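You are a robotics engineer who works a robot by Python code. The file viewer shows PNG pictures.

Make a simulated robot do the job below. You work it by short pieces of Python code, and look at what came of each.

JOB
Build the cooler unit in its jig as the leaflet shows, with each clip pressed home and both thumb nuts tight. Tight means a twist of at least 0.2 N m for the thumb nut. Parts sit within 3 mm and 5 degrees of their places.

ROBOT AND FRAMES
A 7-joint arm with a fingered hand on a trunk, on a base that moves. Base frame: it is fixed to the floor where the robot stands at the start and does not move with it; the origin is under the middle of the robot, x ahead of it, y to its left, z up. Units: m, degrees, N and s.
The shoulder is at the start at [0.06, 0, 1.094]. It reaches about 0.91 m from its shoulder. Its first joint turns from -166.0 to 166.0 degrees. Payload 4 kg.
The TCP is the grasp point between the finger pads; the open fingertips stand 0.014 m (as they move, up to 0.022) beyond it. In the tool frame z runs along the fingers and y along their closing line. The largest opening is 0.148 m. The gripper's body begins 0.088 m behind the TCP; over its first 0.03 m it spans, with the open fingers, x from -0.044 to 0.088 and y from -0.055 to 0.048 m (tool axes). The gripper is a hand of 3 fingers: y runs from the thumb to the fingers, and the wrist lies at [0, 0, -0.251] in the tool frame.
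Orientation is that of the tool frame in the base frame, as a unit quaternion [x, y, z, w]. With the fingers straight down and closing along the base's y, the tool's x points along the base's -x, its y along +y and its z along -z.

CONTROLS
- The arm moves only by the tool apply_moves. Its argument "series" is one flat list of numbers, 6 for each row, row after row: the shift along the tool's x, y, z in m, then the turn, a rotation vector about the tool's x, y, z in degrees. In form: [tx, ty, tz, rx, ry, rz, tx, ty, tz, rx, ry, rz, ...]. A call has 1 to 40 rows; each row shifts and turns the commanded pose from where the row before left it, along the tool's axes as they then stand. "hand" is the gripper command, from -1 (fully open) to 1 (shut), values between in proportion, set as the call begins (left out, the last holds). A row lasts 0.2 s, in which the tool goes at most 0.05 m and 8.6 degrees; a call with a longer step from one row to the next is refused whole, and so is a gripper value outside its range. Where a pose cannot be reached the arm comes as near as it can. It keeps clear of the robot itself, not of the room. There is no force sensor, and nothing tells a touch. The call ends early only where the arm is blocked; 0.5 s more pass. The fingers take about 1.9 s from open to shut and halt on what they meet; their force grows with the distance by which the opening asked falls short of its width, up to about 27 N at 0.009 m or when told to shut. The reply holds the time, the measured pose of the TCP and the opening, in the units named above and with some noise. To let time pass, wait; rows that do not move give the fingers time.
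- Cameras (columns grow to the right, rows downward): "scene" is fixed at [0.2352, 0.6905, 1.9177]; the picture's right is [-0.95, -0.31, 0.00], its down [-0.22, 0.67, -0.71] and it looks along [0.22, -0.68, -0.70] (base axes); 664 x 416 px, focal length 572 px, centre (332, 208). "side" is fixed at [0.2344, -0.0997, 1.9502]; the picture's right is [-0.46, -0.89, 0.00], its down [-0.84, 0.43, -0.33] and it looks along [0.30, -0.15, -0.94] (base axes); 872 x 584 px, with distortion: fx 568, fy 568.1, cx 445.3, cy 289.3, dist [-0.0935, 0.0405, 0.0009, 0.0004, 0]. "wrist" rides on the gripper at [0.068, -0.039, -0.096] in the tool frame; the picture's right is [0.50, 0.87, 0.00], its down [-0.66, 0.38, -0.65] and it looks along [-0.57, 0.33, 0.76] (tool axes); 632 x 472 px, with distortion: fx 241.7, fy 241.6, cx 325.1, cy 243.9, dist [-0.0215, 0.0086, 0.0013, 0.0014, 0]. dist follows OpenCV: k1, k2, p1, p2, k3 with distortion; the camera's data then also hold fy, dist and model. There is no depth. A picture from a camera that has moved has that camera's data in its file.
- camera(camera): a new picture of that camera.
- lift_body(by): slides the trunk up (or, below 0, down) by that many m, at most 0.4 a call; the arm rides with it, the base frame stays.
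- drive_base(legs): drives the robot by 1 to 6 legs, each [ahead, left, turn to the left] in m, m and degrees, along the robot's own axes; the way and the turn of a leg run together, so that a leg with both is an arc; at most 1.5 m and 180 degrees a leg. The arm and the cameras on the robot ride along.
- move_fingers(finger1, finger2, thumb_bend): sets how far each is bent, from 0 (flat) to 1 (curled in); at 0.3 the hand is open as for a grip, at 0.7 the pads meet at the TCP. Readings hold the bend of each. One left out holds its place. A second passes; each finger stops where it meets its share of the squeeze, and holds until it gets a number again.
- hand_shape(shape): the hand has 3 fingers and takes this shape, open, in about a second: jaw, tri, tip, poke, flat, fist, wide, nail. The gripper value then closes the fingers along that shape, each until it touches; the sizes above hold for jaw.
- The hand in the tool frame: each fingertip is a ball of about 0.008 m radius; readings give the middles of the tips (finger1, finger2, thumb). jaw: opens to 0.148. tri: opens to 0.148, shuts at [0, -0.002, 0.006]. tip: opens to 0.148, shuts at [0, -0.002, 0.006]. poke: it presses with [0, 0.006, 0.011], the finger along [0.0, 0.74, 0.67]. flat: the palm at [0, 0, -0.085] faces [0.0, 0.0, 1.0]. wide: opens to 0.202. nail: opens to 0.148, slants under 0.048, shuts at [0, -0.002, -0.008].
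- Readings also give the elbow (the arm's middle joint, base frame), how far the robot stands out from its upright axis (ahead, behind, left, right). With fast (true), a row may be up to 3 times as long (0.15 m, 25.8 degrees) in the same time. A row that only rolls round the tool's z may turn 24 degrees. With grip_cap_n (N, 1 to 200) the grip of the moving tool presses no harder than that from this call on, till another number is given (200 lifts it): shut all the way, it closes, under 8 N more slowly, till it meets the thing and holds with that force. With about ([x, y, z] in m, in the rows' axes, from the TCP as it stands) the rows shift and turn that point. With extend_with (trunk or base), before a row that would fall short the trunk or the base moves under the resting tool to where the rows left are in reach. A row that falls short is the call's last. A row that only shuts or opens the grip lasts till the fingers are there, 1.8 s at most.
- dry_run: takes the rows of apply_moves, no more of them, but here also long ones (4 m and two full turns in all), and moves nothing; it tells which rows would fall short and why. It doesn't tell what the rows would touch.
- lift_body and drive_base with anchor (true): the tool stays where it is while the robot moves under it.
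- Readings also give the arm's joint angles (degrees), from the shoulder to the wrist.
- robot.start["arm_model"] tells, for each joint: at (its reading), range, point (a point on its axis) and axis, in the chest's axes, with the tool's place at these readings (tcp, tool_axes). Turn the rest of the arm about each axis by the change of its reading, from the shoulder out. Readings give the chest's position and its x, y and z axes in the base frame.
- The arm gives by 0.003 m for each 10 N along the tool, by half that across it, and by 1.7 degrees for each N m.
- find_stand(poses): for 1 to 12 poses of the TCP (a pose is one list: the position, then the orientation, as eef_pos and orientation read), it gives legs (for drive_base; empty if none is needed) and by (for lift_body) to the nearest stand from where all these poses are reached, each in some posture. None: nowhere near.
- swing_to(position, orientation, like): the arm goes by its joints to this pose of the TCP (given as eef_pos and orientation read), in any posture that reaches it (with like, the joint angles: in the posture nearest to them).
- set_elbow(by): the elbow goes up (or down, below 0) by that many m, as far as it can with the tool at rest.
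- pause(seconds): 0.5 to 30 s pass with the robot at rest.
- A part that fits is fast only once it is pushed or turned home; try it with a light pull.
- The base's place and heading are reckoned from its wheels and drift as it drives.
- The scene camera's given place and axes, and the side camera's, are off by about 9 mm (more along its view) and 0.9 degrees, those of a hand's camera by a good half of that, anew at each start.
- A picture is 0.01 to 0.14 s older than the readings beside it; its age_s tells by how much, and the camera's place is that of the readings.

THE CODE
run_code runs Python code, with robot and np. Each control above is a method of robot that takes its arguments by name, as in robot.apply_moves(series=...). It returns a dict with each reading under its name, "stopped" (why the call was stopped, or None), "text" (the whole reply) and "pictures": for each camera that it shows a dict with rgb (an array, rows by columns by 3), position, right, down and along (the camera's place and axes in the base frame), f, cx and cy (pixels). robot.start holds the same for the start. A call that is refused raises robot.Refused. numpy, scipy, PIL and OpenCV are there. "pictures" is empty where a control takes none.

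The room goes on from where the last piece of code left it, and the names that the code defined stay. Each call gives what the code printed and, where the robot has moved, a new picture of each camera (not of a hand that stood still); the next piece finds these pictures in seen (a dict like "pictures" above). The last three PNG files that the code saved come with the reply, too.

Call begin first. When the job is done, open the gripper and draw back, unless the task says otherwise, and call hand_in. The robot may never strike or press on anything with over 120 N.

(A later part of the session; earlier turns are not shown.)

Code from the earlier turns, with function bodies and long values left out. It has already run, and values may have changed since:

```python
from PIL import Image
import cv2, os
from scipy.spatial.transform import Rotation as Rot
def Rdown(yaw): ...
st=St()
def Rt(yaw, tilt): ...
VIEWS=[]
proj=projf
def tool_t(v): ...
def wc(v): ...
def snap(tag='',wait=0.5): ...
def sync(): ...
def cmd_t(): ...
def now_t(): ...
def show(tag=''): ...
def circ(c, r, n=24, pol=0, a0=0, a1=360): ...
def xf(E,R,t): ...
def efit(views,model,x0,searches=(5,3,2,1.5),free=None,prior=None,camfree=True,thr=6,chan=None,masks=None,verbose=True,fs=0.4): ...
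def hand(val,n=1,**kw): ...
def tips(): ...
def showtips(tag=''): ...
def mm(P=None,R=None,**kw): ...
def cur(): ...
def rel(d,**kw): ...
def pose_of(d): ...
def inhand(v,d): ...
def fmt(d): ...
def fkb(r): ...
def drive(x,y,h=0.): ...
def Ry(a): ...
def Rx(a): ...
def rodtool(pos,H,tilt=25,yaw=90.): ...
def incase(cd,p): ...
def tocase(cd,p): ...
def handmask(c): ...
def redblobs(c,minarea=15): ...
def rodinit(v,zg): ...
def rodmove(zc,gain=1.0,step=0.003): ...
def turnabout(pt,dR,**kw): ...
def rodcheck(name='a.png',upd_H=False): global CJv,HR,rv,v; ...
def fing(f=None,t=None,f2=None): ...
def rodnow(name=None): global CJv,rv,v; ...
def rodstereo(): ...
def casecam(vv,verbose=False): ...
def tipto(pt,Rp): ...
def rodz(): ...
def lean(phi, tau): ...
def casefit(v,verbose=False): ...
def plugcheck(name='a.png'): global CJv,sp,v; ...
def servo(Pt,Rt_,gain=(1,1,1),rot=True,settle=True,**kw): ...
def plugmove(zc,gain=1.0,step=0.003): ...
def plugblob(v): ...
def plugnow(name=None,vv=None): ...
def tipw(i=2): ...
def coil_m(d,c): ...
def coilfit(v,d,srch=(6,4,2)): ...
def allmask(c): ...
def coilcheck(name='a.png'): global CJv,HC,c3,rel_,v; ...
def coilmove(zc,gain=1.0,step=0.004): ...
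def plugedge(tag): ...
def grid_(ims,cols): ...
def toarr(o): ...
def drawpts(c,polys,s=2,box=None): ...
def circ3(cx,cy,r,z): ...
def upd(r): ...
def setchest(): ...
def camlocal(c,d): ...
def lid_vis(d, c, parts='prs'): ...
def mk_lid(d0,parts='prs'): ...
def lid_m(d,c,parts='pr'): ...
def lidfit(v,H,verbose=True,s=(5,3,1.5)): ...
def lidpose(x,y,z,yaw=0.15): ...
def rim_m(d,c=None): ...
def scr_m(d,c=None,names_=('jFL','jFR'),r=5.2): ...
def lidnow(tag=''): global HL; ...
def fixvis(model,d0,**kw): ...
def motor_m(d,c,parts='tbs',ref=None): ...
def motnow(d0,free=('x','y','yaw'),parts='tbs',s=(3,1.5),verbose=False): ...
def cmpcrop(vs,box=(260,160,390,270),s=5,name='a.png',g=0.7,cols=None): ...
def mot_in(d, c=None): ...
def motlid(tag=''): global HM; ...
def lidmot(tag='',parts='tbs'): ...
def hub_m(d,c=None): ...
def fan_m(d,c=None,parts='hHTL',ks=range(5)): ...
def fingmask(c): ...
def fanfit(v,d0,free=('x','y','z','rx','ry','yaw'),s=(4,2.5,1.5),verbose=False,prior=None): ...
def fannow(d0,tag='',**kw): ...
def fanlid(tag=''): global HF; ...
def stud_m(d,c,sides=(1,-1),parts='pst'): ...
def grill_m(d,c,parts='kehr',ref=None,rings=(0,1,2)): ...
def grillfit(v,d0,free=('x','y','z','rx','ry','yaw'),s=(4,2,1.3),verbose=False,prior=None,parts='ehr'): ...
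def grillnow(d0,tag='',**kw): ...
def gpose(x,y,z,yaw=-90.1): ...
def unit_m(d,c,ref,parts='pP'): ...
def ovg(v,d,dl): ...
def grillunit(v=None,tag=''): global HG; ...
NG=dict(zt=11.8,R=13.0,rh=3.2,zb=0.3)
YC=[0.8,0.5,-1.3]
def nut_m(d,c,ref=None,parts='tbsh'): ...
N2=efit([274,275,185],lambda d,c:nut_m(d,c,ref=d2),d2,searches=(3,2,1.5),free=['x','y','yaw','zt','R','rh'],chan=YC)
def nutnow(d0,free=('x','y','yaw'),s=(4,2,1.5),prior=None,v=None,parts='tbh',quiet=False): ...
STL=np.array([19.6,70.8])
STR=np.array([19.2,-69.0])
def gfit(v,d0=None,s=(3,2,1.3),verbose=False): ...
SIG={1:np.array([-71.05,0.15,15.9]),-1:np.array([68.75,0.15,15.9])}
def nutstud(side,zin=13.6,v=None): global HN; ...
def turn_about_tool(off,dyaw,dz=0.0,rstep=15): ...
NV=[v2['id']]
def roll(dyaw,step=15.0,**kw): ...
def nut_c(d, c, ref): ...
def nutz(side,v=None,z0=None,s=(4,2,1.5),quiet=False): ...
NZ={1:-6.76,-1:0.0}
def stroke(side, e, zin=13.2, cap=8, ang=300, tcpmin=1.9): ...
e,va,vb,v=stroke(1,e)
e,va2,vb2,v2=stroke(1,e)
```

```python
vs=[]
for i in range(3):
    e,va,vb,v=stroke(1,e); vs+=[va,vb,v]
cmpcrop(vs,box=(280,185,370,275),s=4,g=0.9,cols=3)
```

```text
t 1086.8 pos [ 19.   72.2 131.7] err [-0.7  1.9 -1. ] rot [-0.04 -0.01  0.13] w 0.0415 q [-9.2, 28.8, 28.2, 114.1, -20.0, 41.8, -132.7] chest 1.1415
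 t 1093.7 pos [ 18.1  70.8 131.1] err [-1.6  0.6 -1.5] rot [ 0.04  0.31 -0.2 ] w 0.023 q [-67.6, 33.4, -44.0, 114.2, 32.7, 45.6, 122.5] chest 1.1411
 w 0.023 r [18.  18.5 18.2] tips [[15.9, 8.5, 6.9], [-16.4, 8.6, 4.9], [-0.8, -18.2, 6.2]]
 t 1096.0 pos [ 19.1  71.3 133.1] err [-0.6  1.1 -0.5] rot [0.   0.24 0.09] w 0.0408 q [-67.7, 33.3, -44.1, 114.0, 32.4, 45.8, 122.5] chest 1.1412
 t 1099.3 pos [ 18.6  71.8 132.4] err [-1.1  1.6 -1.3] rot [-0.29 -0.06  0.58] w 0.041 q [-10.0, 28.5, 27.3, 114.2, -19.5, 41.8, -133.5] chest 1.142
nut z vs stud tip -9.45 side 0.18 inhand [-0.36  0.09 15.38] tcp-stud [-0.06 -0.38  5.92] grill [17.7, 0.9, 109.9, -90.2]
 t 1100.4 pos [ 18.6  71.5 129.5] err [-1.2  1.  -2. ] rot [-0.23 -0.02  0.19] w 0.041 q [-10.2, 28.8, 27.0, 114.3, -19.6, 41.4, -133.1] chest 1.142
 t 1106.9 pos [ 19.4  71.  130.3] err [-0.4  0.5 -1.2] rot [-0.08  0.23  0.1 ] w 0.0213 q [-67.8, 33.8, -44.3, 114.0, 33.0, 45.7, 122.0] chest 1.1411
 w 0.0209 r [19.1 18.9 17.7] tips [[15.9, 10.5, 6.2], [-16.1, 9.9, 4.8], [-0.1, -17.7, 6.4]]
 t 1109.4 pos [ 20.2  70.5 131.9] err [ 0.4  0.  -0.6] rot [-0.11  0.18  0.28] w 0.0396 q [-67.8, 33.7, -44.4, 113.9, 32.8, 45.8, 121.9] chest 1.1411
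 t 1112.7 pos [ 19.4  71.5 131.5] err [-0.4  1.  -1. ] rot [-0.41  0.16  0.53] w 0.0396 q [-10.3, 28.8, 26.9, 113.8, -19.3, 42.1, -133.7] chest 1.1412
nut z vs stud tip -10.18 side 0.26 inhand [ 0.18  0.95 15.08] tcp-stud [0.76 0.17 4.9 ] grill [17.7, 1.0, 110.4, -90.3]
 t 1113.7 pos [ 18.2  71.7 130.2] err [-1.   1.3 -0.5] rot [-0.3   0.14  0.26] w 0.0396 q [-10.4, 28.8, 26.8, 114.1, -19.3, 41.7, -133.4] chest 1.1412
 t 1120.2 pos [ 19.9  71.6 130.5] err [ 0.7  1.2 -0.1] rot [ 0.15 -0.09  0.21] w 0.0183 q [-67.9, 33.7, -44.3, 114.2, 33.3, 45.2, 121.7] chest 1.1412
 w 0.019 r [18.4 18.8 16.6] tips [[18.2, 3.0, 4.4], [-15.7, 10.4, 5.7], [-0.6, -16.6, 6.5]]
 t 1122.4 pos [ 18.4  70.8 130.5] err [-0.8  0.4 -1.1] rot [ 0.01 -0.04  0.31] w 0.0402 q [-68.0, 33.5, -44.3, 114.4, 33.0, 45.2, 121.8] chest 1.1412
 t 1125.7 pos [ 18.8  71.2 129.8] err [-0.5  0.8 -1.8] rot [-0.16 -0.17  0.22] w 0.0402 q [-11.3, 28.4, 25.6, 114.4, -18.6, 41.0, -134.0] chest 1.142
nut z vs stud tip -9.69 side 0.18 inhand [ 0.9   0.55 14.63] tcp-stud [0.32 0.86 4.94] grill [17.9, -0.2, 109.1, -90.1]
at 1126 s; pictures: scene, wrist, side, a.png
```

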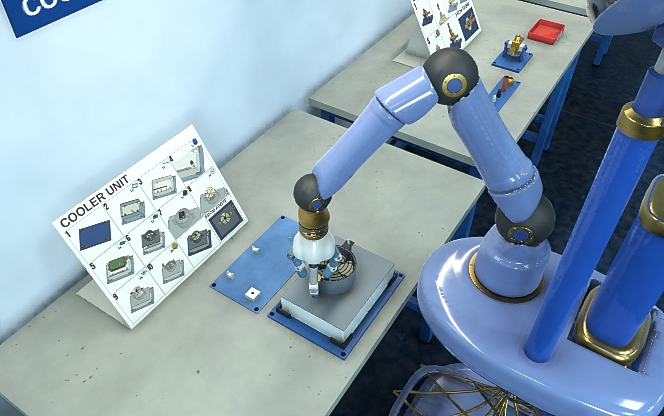

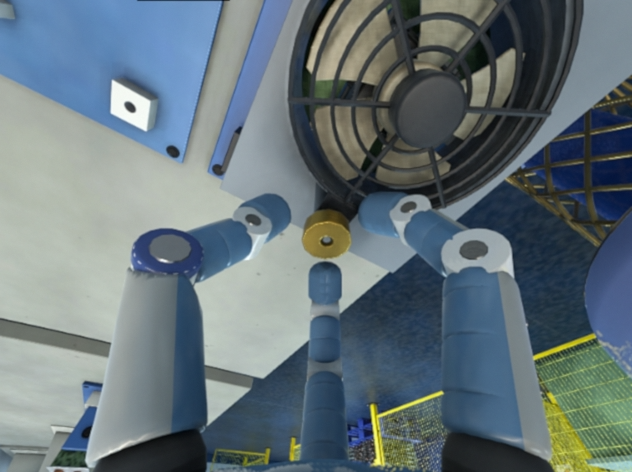

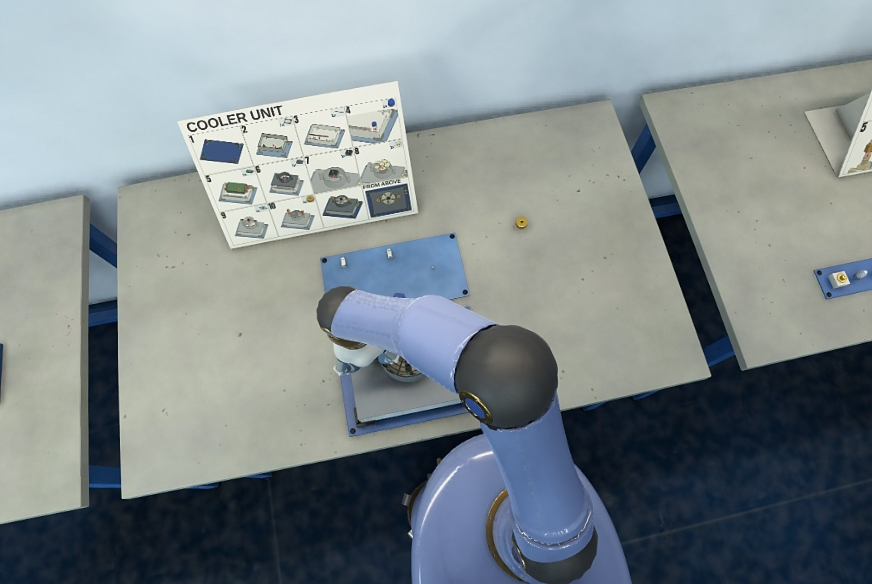

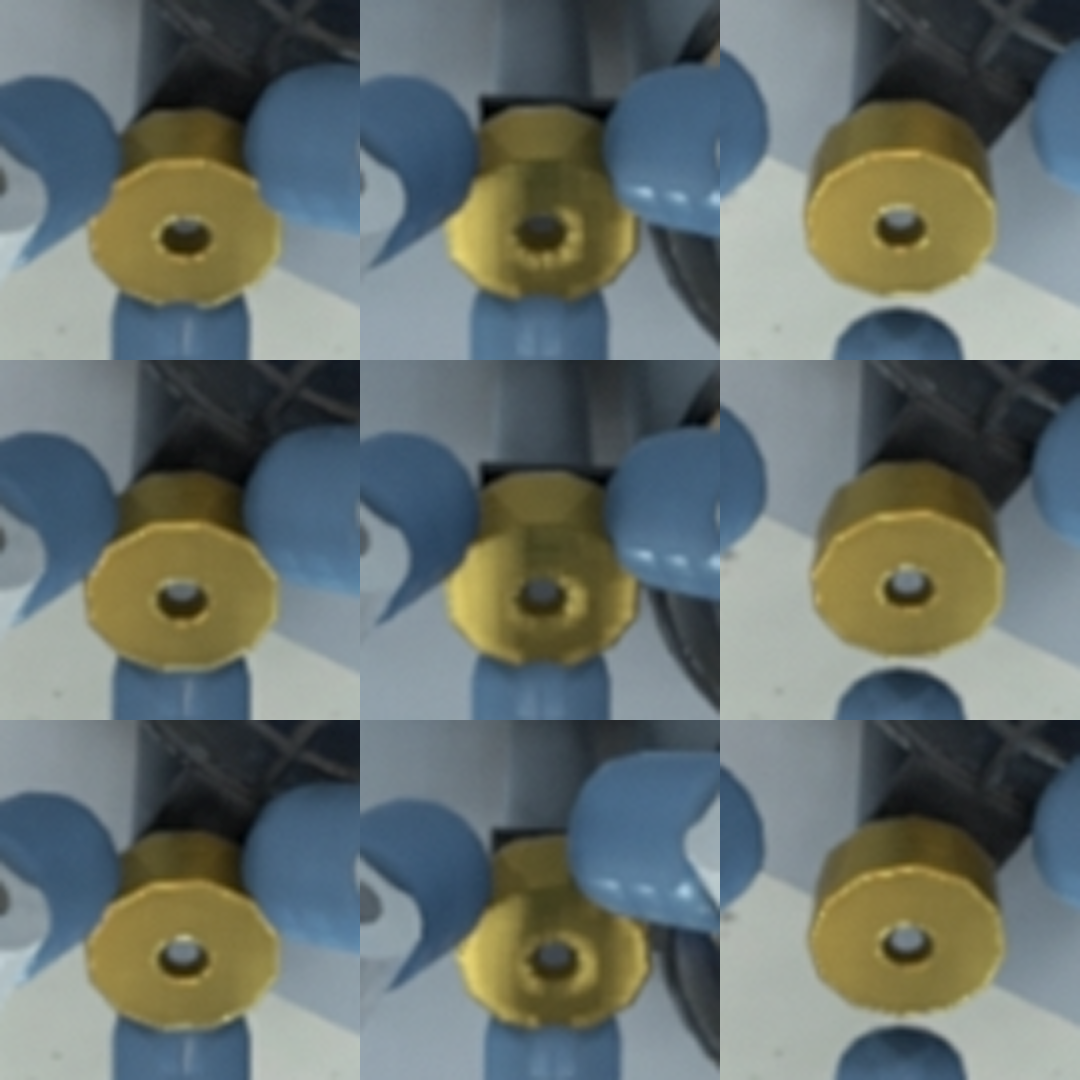

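```python
rel([0,0,40],step=0.012)
hand(-1,grip_cap_n=200)
roll(-122,22)
# low view from the left of the unit, looking toward -y
R_=Rt(-120,38)
mm([19,150,200],Rdown(-120))
mm([19,125,160],R_)
mm([19,110,128],R_,step=0.012); showtips()
v=snap('nut side'); c=wc(v); print(c['position'],c['along'], [tipw(i).round(1) for i in range(3)])
u=np.array(proj(c,np.array([0.019,0.071,0.118]))).ravel().astype(int)
cr=c['rgb'][u[1]-50:u[1]+50,u[0]-70:u[0]+70][::-1,::-1]
Image.fromarray(cv2.resize(cr,None,fx=9,fy=9,interpolation=cv2.INTER_CUBIC)).save('a.png')
```

```text
t 1127.4 pos [ 18.5  71.  170.7] err [-0.8  0.6 -0.9] rot [-0.2  -0.17  0.03] w 0.0402 q [-9.0, 23.8, 28.1, 112.8, -15.4, 46.9, -136.5] chest 1.1419
 t 1130.9 pos [ 19.5  72.2 170.3] err [ 0.3  1.8 -1.3] rot [-0.1   0.05  0.05] w 0.1462 q [-29.3, 21.8, 3.7, 112.5, -2.0, 45.9, -26.1] chest 1.1419
 t 1134.3 pos [ 19.3 150.3 198.8] err [ 0.3  0.3 -1.2] rot [-0.21  0.29 -0.24] w 0.1462 q [-52.0, 26.5, -14.6, 99.8, 7.9, 55.1, 64.4] chest 1.1412
 t 1136.1 pos [ 17.9 126.6 160.1] err [-1.1  1.6  0.1] rot [-0.07 -0.27 -0.04] w 0.1464 q [-64.0, 49.5, -20.9, 78.9, -9.9, 82.2, 79.9] chest 1.1412
 t 1137.0 pos [ 18.6 110.7 127.2] err [-0.4  0.7 -0.8] rot [-0.02 -0.25 -0.04] w 0.1464 q [-63.3, 51.0, -20.7, 82.9, -9.9, 76.6, 80.6] chest 1.1412
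 w 0.1464 r [81.1 82.9 82.2] tips [[70.1, 40.7, 6.5], [-72.0, 41.0, 5.7], [0.1, -82.2, 6.9]]
[0.0179 0.2334 0.1504] [ 0.0004 -0.9814 -0.1918] [array([ 88.5, 138.7,  97.8]), array([ 17.5,  42.1, 174.1]), array([-53. , 139.1,  96.6])]
at 1138 s; pictures: scene, wrist, side, a.png
```

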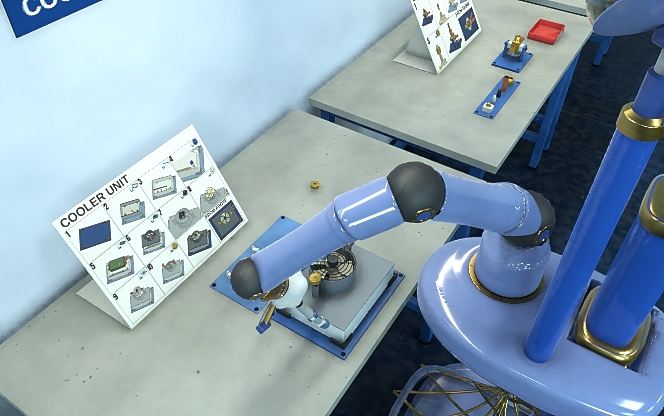

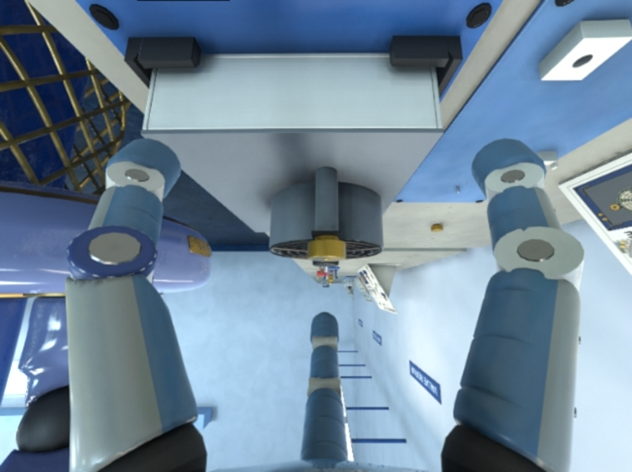

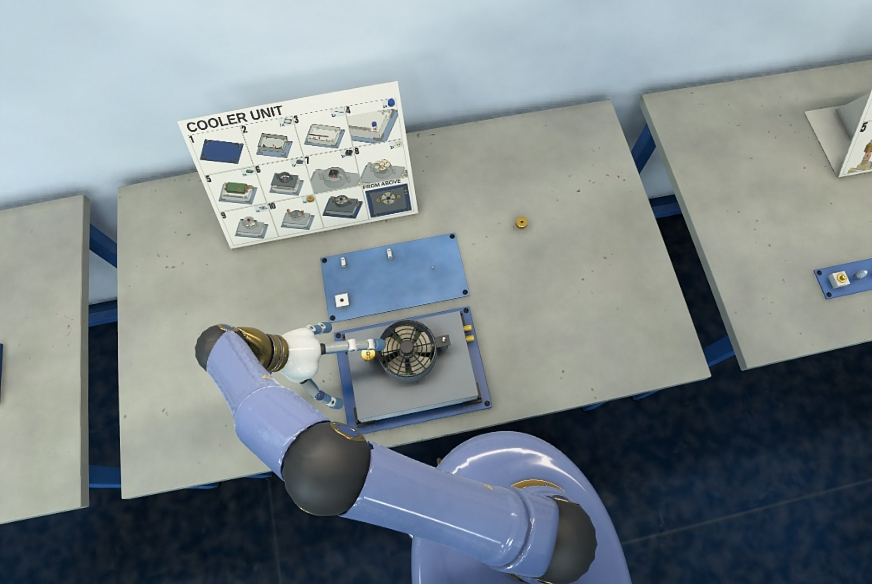

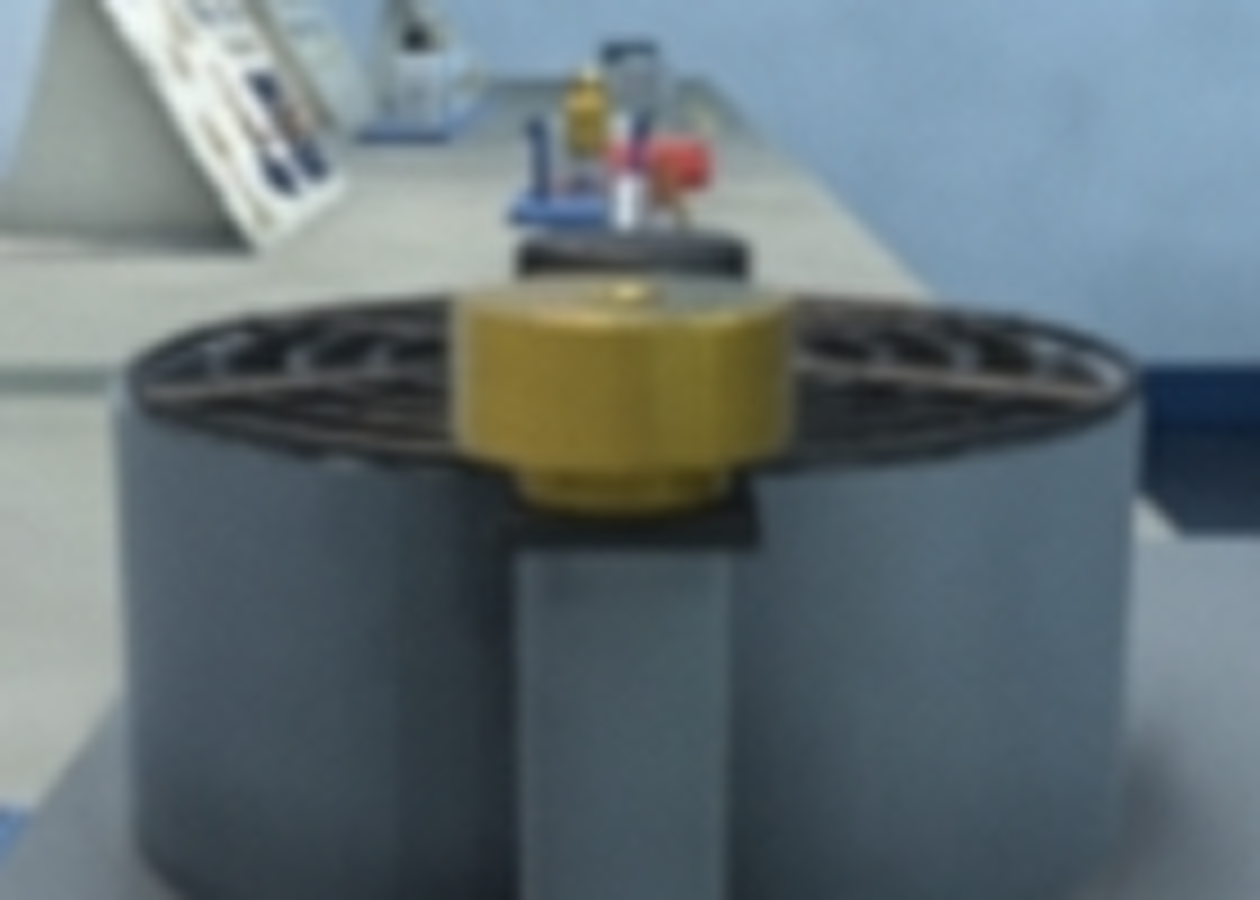

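```python
import inspect
show()
print(STL,STR,N2,NZ,NG,SIG)
```

```text
t 1137.5 pos [ 18.1 110.9 127.6] err [-0.9  0.9 -0.4] rot [-0.01 -0.22  0.05] w 0.1464 q [-63.4, 50.9, -20.7, 83.0, -9.9, 76.6, 80.6] chest 1.1412
[19.6 70.8] [ 19.2 -69. ] {'x': np.float64(272.7151327018617), 'y': np.float64(-298.0022730802549), 'z': 0, 'rx': 0, 'ry': 0, 'yaw': np.float64(-5.354951674657105), 'zt': np.float64(10.76223547870189), 'R': np.float64(13.182925028036895), 'rh': np.float64(3.165682507495507), 'zb': 0.3} {1: np.float64(-9.692298119538378), -1: 0.0} {'zt': np.float64(10.741846714995559), 'R': np.float64(13.47567639366635), 'rh': np.float64(3.318670909893943), 'zb': 0.3} {1: array([-71.05,   0.15,  15.9 ]), -1: array([68.75,  0.15, 15.9 ])}
at 1138 s; pictures: none, as the robot has not moved
```

```python
p,R=cur()
mm([19,125,160],R); show()
mm([19,140,205],R); show()
mm([19,130,205],Rdown(-120)); show()
mm([STL[0],STL[1],185],Rdown(-120)); show()
hand(0.45,n=6); showtips()
v=snap('above left')
Image.fromarray(v['rgb']).save('a.png')
```

```text
t 1138.4 pos [ 18.5 124.  158.4] err [-0.5 -1.  -1.6] rot [-0.15  0.1   0.06] w 0.1464 q [-63.7, 49.5, -20.7, 79.3, -10.0, 81.9, 79.6] chest 1.1412
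 t 1138.4 pos [ 18.5 124.  158.4] err [-0.5 -1.  -1.6] rot [-0.15  0.1   0.06] w 0.1464 q [-63.7, 49.5, -20.7, 79.3, -10.0, 81.9, 79.6] chest 1.1412
 t 1139.2 pos [ 18.8 140.  203.5] err [-0.2 -0.  -1.5] rot [-0.06  0.1   0.13] w 0.1464 q [-64.1, 47.6, -20.8, 73.7, -10.3, 89.2, 78.3] chest 1.1412
 t 1139.2 pos [ 18.8 140.  203.5] err [-0.2 -0.  -1.5] rot [-0.06  0.1   0.13] w 0.1464 q [-64.1, 47.6, -20.8, 73.7, -10.3, 89.2, 78.3] chest 1.1412
 t 1141.1 pos [ 18.9 130.1 203.4] err [-0.1  0.1 -1.6] rot [-0.26  0.11  0.28] w 0.1464 q [-50.7, 24.0, -14.9, 102.8, 7.2, 54.4, 62.4] chest 1.1412
 t 1141.1 pos [ 18.9 130.1 203.4] err [-0.1  0.1 -1.6] rot [-0.26  0.11  0.28] w 0.1464 q [-50.7, 24.0, -14.9, 102.8, 7.2, 54.4, 62.4] chest 1.1412
 t 1141.9 pos [ 20.2  67.6 184.6] err [ 0.6 -3.2 -0.4] rot [-0.09  0.06  0.23] w 0.1464 q [-45.4, 20.7, -16.0, 112.0, 7.4, 48.4, 55.1] chest 1.1412
 t 1141.9 pos [ 20.2  67.6 184.6] err [ 0.6 -3.2 -0.4] rot [-0.09  0.06  0.23] w 0.1464 q [-45.4, 20.7, -16.0, 112.0, 7.4, 48.4, 55.1] chest 1.1412
 w 0.0404 r [27.9 27.4 28.6] tips [[24.1, 14.1, 5.8], [-23.5, 14.1, 5.5], [0.6, -28.6, 6.3]]
at 1146 s; pictures: scene, wrist, side, a.png
```

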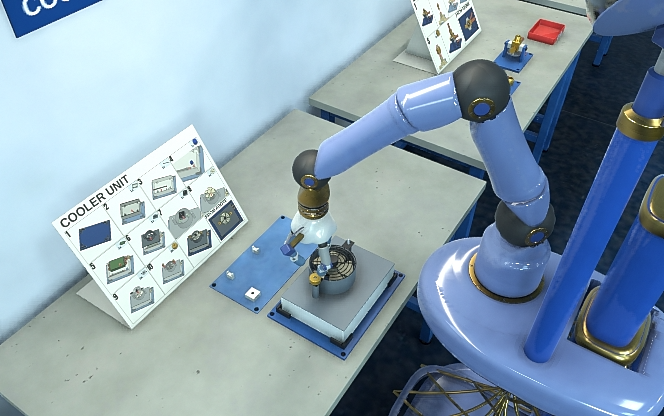

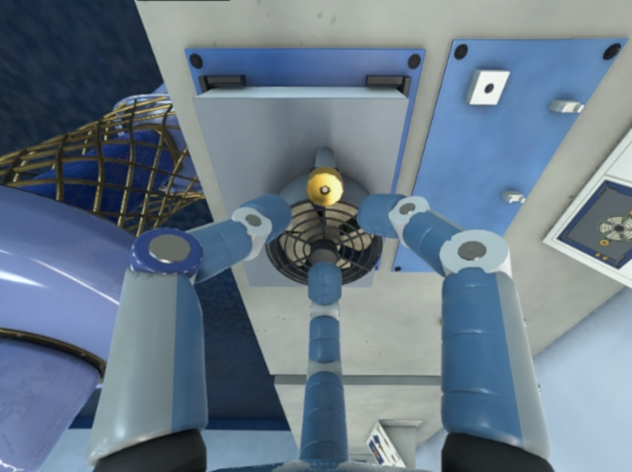

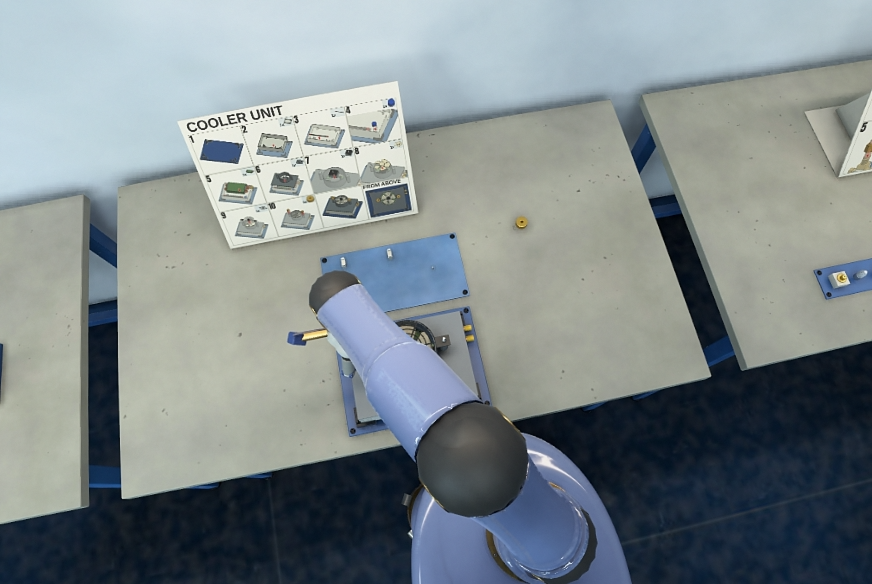

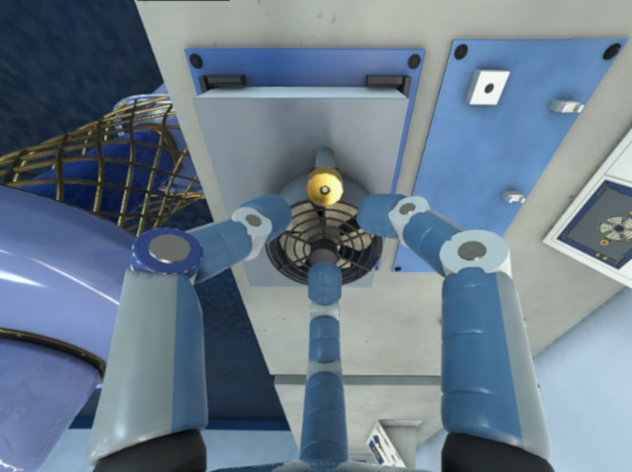

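```python
roll(90,22)
mm([STL[0],STL[1],145],Rdown(-30),step=0.01); show()
v,q_,z_,e=nutz(1,z0=-10)
rel([-0.8*e[0],-0.8*e[1],6-e[2]],step=0.004)
v,q_,z_,e=nutz(1,z0=-10)
d0=dict(q_); d0.pop('nohole',None)
cmpcrop([v],box=(230,150,420,310),s=5)
```

```text
t 1147.1 pos [ 19.2  70.4 183.3] err [-0.4 -0.4 -1.7] rot [-0.07  0.09  0.32] w 0.0404 q [-31.7, 20.2, 0.6, 112.1, -0.3, 47.8, -28.0] chest 1.1412
 t 1148.3 pos [ 19.8  71.7 144.2] err [ 0.2  0.9 -0.8] rot [-0.02  0.04  0.08] w 0.0404 q [-31.7, 24.5, 0.7, 113.8, -0.5, 41.7, -27.5] chest 1.1412
 t 1148.3 pos [ 19.8  71.7 144.2] err [ 0.2  0.9 -0.8] rot [-0.02  0.04  0.08] w 0.0404 q [-31.7, 24.5, 0.7, 113.8, -0.5, 41.7, -27.5] chest 1.1412
nut z vs stud tip -9.78 side -0.60 inhand [-0.86 -2.07 27.26] tcp-stud [ 0.26  1.6  17.48] grill [18.9, -0.7, 110.7, -90.2]
 t 1149.8 pos [ 19.3  70.9 132.8] err [-0.1  1.4 -0.7] rot [-0.01  0.13  0.07] w 0.0404 q [-31.5, 25.8, 0.8, 114.4, -0.5, 39.9, -27.6] chest 1.1412
nut z vs stud tip -9.85 side -0.52 inhand [-0.12 -0.77 16.02] tcp-stud [0.31 0.21 6.17] grill [18.0, -0.8, 110.9, -90.2]
at 1150 s; pictures: scene, wrist, side, a.png
```

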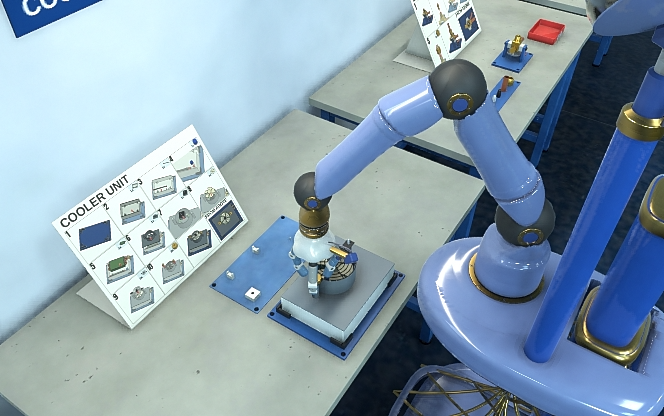

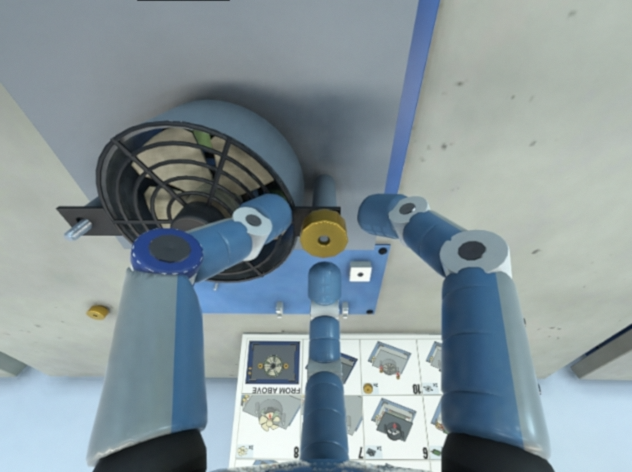

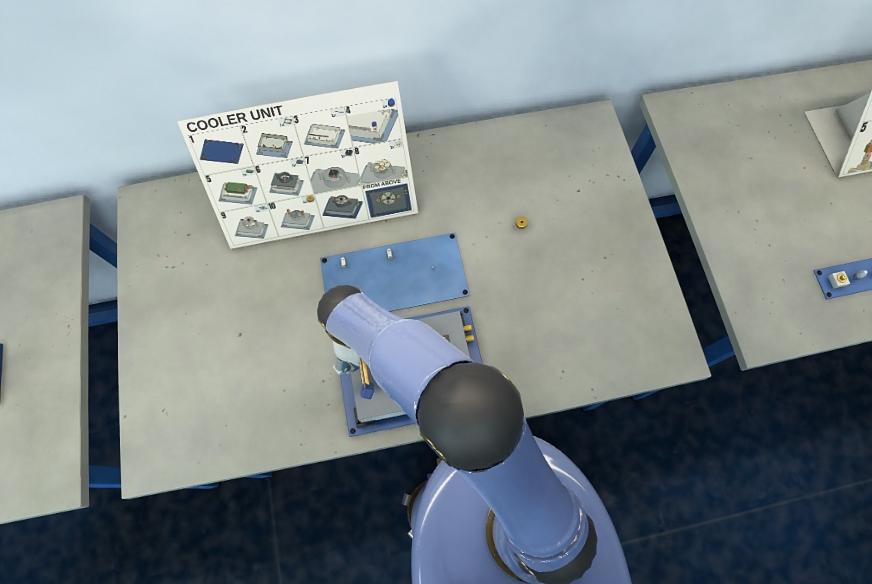

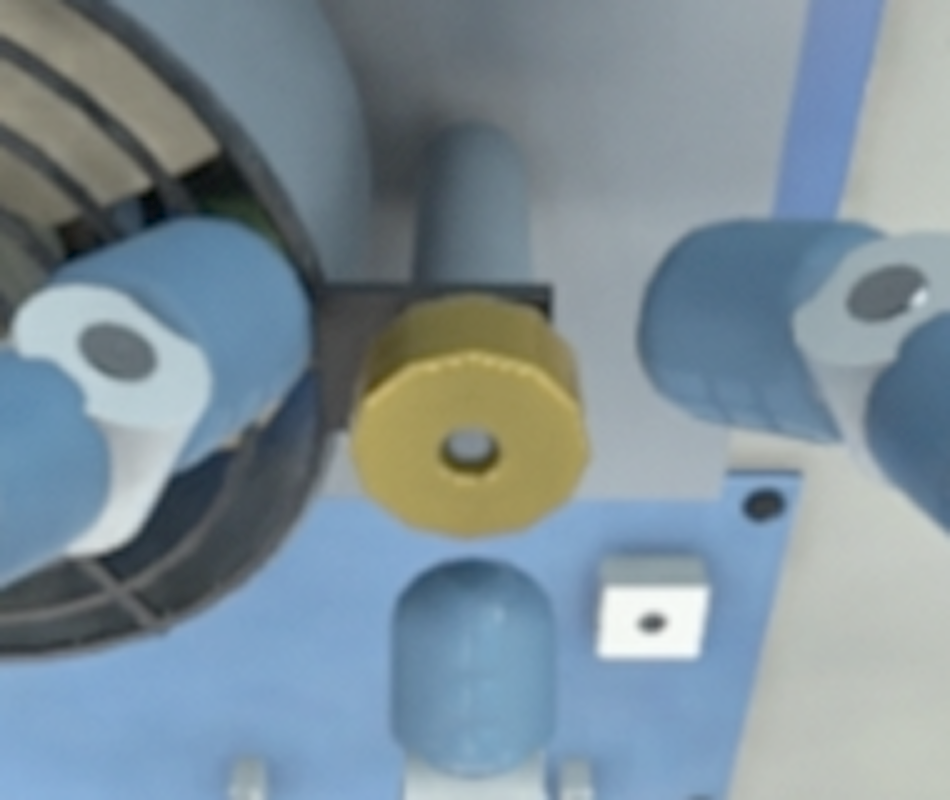

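```python
d0=dict(q_); d0.pop('nohole',None)
best=[]
for y0 in (0,7.5,15,22.5):
    dd=dict(d0); dd['yaw']=y0
    v_,d_,H_=nutnow(dd,v=v,parts='tb',quiet=True); best.append(d_); print(y0,fmt(d_))
roll(15,15)
v,q_,z_,e=nutz(1,z0=-10)
rel([-0.5*e[0],-0.5*e[1],2.0-e[2]],step=0.002); show()
v0,q_,z_,e=nutz(1,z0=-10)
hand(1.0,n=2,grip_cap_n=8); showtips(); show()
hand(1.0,n=4,grip_cap_n=200); showtips(); show()
v1=snap('tight grip'); show()
cmpcrop([v0,v1],box=(250,160,400,300),s=5)
```

```text
0 {'x': 18.84, 'y': 69.79, 'z': 116.92, 'rx': 0.0, 'ry': 0.0, 'yaw': -13.63}
7.5 {'x': 18.84, 'y': 69.66, 'z': 116.92, 'rx': 0.0, 'ry': 0.0, 'yaw': 16.26}
15 {'x': 18.85, 'y': 69.76, 'z': 116.92, 'rx': 0.0, 'ry': 0.0, 'yaw': 5.93}
22.5 {'x': 18.88, 'y': 69.86, 'z': 116.92, 'rx': 0.0, 'ry': 0.0, 'yaw': 13.6}
 t 1151.0 pos [ 19.4  70.7 132.6] err [-0.   1.2 -1. ] rot [-0.06  0.07  0.15] w 0.0404 q [-28.4, 25.9, 4.5, 114.4, -3.1, 39.9, -40.5] chest 1.1412
nut z vs stud tip -10.01 side -0.55 inhand [ 0.44 -0.62 16.63] tcp-stud [ 0.73 -0.04  6.62] grill [18.3, -0.4, 110.7, -90.1]
 t 1152.3 pos [ 19.1  70.  127.7] err [ 0.   0.5 -1.2] rot [-0.11  0.05  0.07] w 0.0406 q [-28.5, 26.4, 4.4, 114.6, -3.2, 39.2, -40.3] chest 1.1412
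 t 1152.3 pos [ 19.1  70.  127.7] err [ 0.   0.5 -1.2] rot [-0.11  0.05  0.07] w 0.0406 q [-28.5, 26.4, 4.4, 114.6, -3.2, 39.2, -40.3] chest 1.1412
nut z vs stud tip -10.00 side -0.53 inhand [-0.61 -0.66 11.32] tcp-stud [-0.28  0.3   1.32] grill [18.2, -0.7, 110.4, -90.2]
 w 0.0212 r [17.9 17.8 18.8] tips [[15.3, 9.2, 4.8], [-15.2, 9.2, 5.9], [-0.1, -18.8, 6.0]]
 t 1154.3 pos [ 18.5  70.3 127.7] err [-0.5  0.8 -1.2] rot [-0.15  0.11  0.07] w 0.0212 q [-28.6, 26.4, 4.4, 114.6, -3.2, 39.3, -40.2] chest 1.1412
 w 0.0221 r [16.6 17.2 17. ] tips [[14.0, 8.9, 4.9], [-14.6, 9.1, 5.6], [0.1, -17.0, 5.0]]
 t 1155.2 pos [ 19.2  70.4 127.8] err [ 0.2  0.8 -1.1] rot [-0.1  -0.03  0.13] w 0.0221 q [-28.6, 26.4, 4.4, 114.6, -3.3, 39.1, -40.2] chest 1.1412
 t 1155.7 pos [ 19.2  70.4 127.8] err [ 0.2  0.8 -1.1] rot [-0.1  -0.03  0.13] w 0.0221 q [-28.6, 26.4, 4.4, 114.6, -3.3, 39.1, -40.2] chest 1.1412
at 1156 s; pictures: scene, wrist, side, a.png
```

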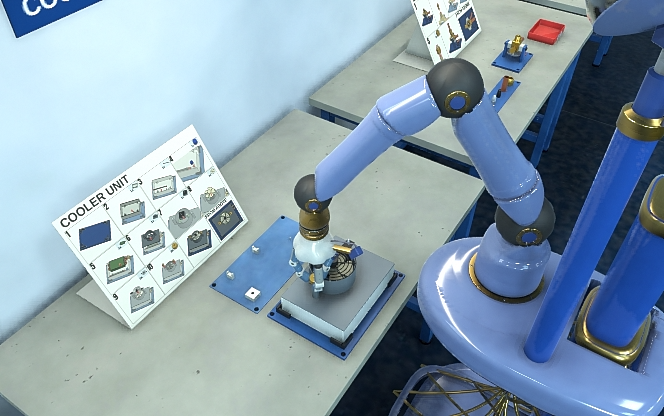

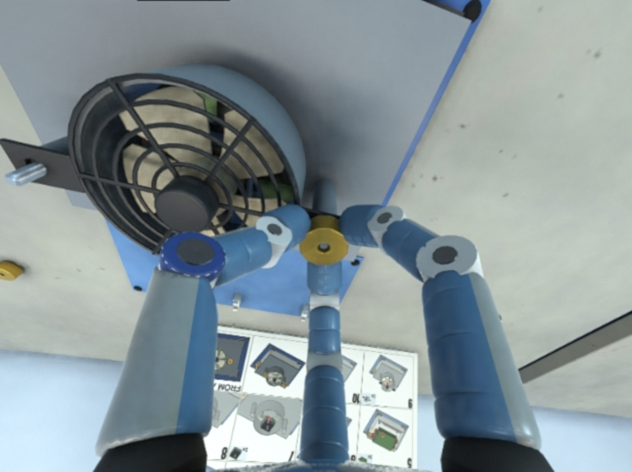

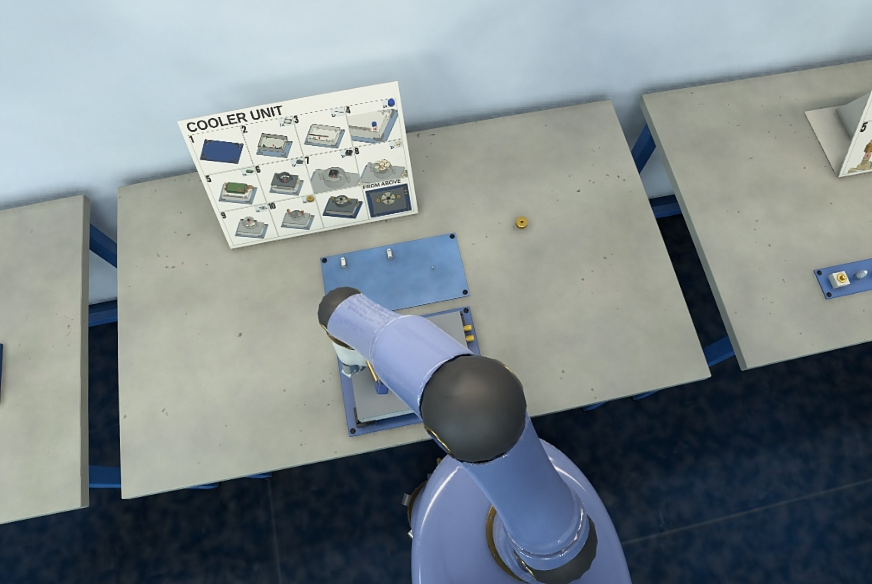

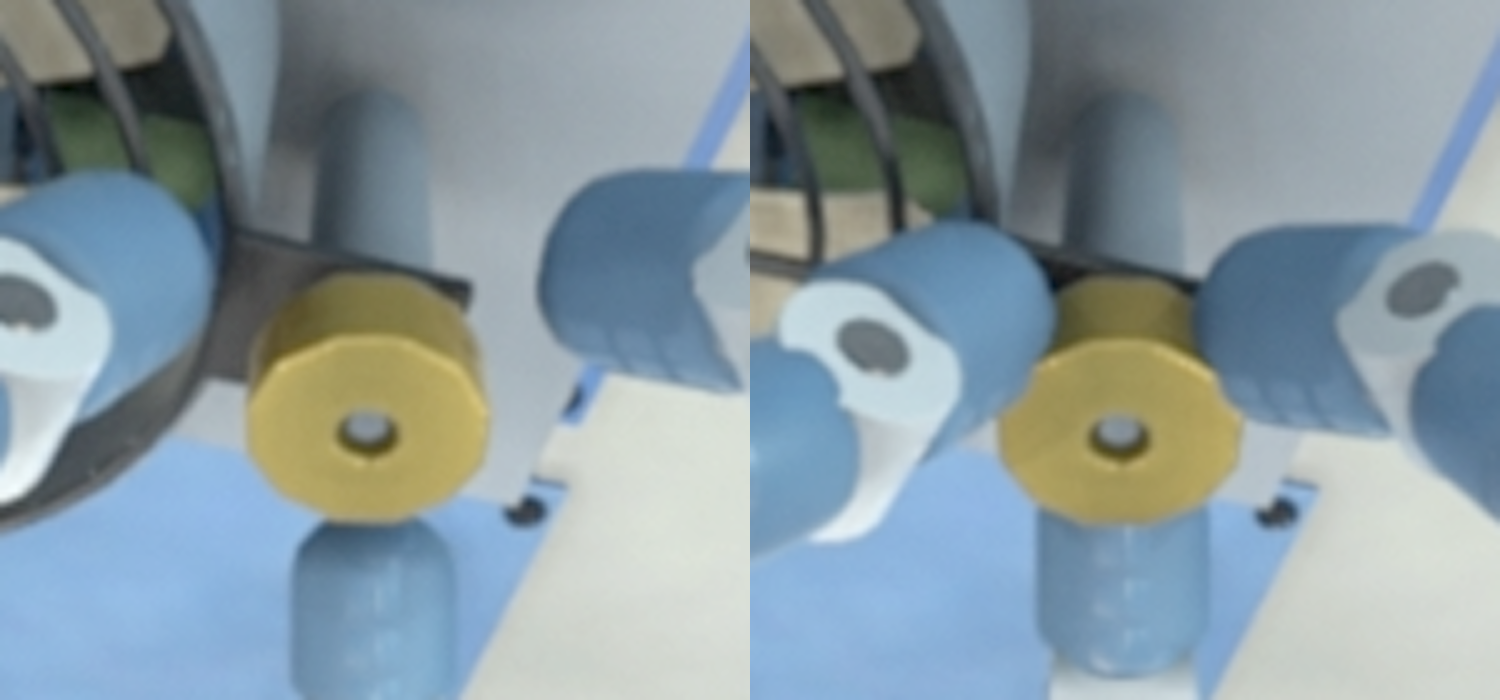

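```python
def lag(n=3):
    L=[];T=[];E=[]
    for i in range(n):
        upd(robot.pause(seconds=0.5))
        p,R=now_t();pc,Rcm=cmd_t()
        L.append(Rot.from_matrix(R@Rcm.T).as_rotvec(degrees=True)); T.append(tips().copy()); E.append((p-pc)*1e3)
    L=np.array(L);T=np.mean(T,0)
    az=np.degrees(np.arctan2(T[:,1],T[:,0]))
    print('rot',L.mean(0).round(2),'sd',L[:,2].std().round(2),'err',np.mean(E,0).round(1),'tip az',az.round(1),'r',np.hypot(T[:,0],T[:,1]).round(1),'z',T[:,2].round(1),'q7',st.r['joint angles'][6])
    return L.mean(0)[2]
def rollq(dyaw,step=15.0):
    n=int(np.ceil(abs(dyaw)/step-1e-6)); a=-dyaw/n
    r=robot.apply_moves(series=[0,0,0,0,0,float(a)]*n)
    st.R=st.R@Rot.from_rotvec([0,0,np.radians(-dyaw)]).as_matrix()
    upd(r)
    if r['stopped']:
        print('STOPPED',r['stopped'],r['text'][:300]); sync()
    return r
b=lag(4)
vs=[v1]
for k in range(4):
    rollq(-4,2); l=lag(3); vs.append(snap('tighten',wait=0))
    if l-b>0.75: break
cmpcrop(vs,box=(270,185,380,285),s=4,cols=3)
```

```text
rot [-0.1  -0.03  0.13] sd 0.0 err [ 0.2  0.8 -1.1] tip az [ 32.4 148.1 -89.7] r [16.6 17.2 17. ] z [4.9 5.6 5. ] q7 -40.2
rot [-0.2   0.02  0.15] sd 0.08 err [-0.2  1.1 -1.1] tip az [ 27.3 147.  -91.8] r [17.2 17.1 17.7] z [4.7 5.2 5.6] q7 -36.7
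rot [-0.26  0.05  0.52] sd 0.05 err [-0.1  1.3 -1.5] tip az [ 25.2 148.4 -90.7] r [16.3 16.7 17.3] z [5.3 5.  4.8] q7 -33.5
rot [-0.3   0.04  0.94] sd 0.03 err [-0.2  1.3 -1.5] tip az [ 27.  149.6 -90.7] r [16.7 18.  17.3] z [4.8 5.3 4.8] q7 -30.3
at 1164 s; pictures: scene, wrist, side, a.png
```

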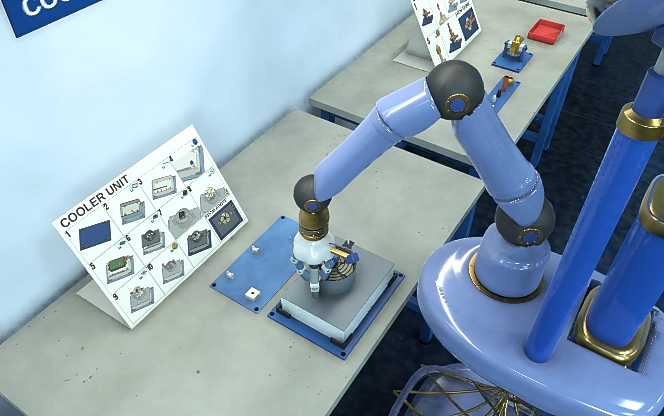

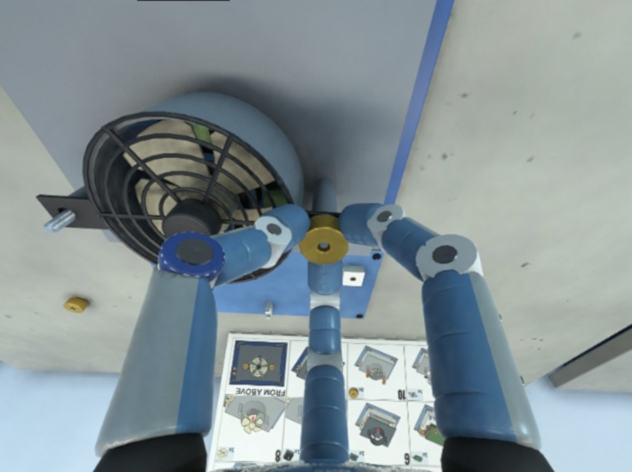

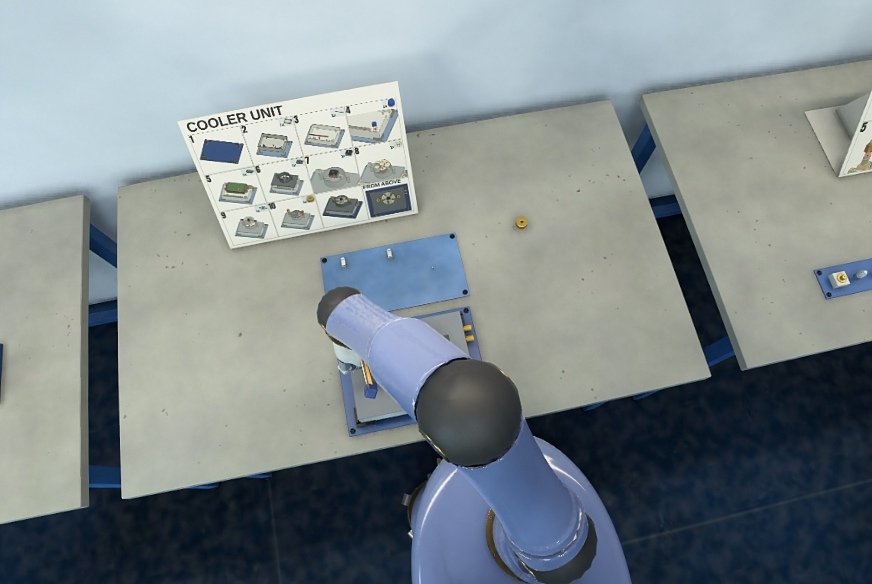

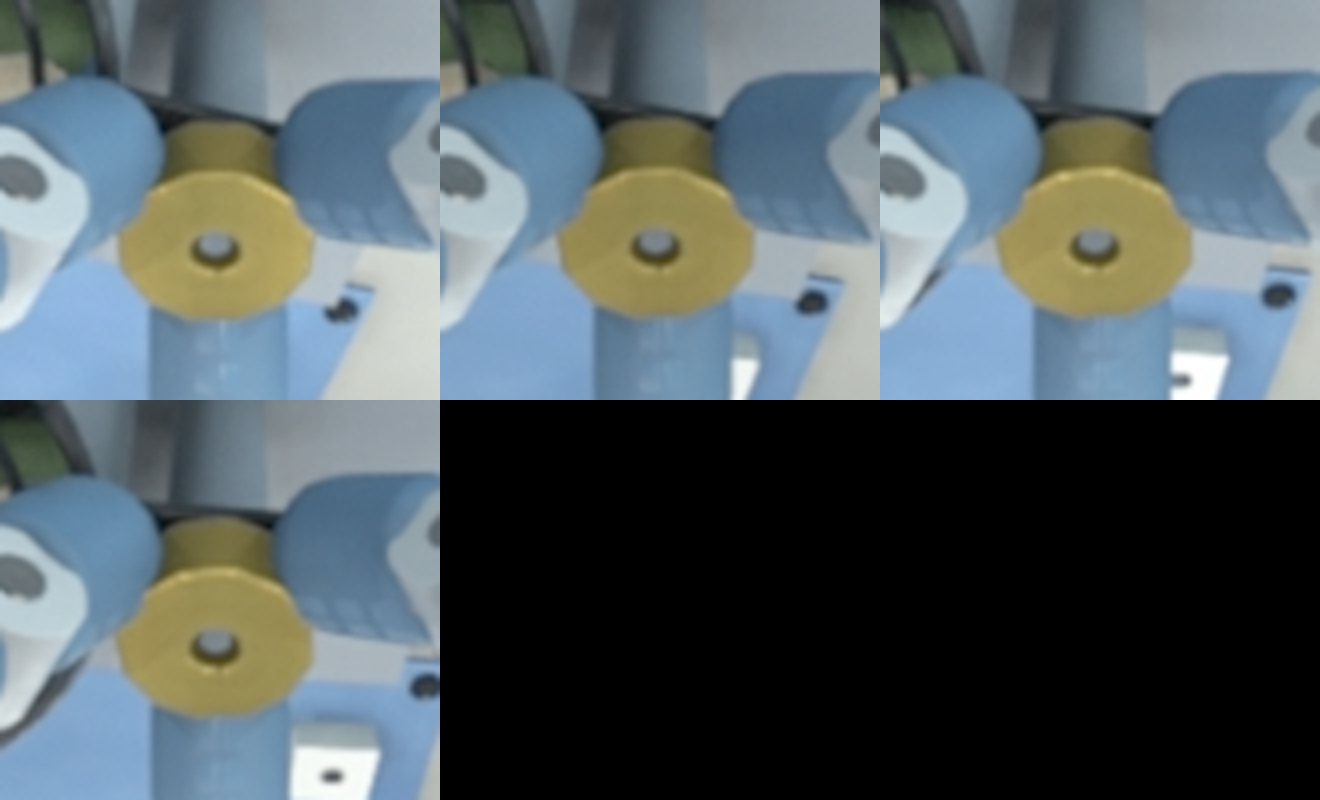

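```python
rollq(-3,1.5); l=lag(3); vs.append(snap('tighten',wait=0))
rollq(-3,1.5); l=lag(3); vs.append(snap('tighten',wait=0))
hand(0.45,n=4); l0=lag(3); vs.append(snap('released',wait=0))
cmpcrop(vs[1:],box=(270,185,380,285),s=4,cols=3)
```

```text
rot [-0.3  -0.04  0.54] sd 0.03 err [ 0.5  1.3 -1.3] tip az [ 31.2 151.9 -90.7] r [15.7 17.  17.3] z [4.1 4.9 4.8] q7 -27.4
rot [-0.33  0.03  0.81] sd 0.0 err [ 0.3  1.2 -1.3] tip az [ 31.2 151.9 -90.7] r [15.7 17.  17.3] z [4.1 4.9 4.8] q7 -25.0
rot [-0.25 -0.    0.16] sd 0.0 err [-0.3  1.6 -0.4] tip az [ 30.2 151.1 -91.2] r [28.6 28.6 27.6] z [5.9 7.  6.1] q7 -24.4
at 1172 s; pictures: scene, wrist, side, a.png
```

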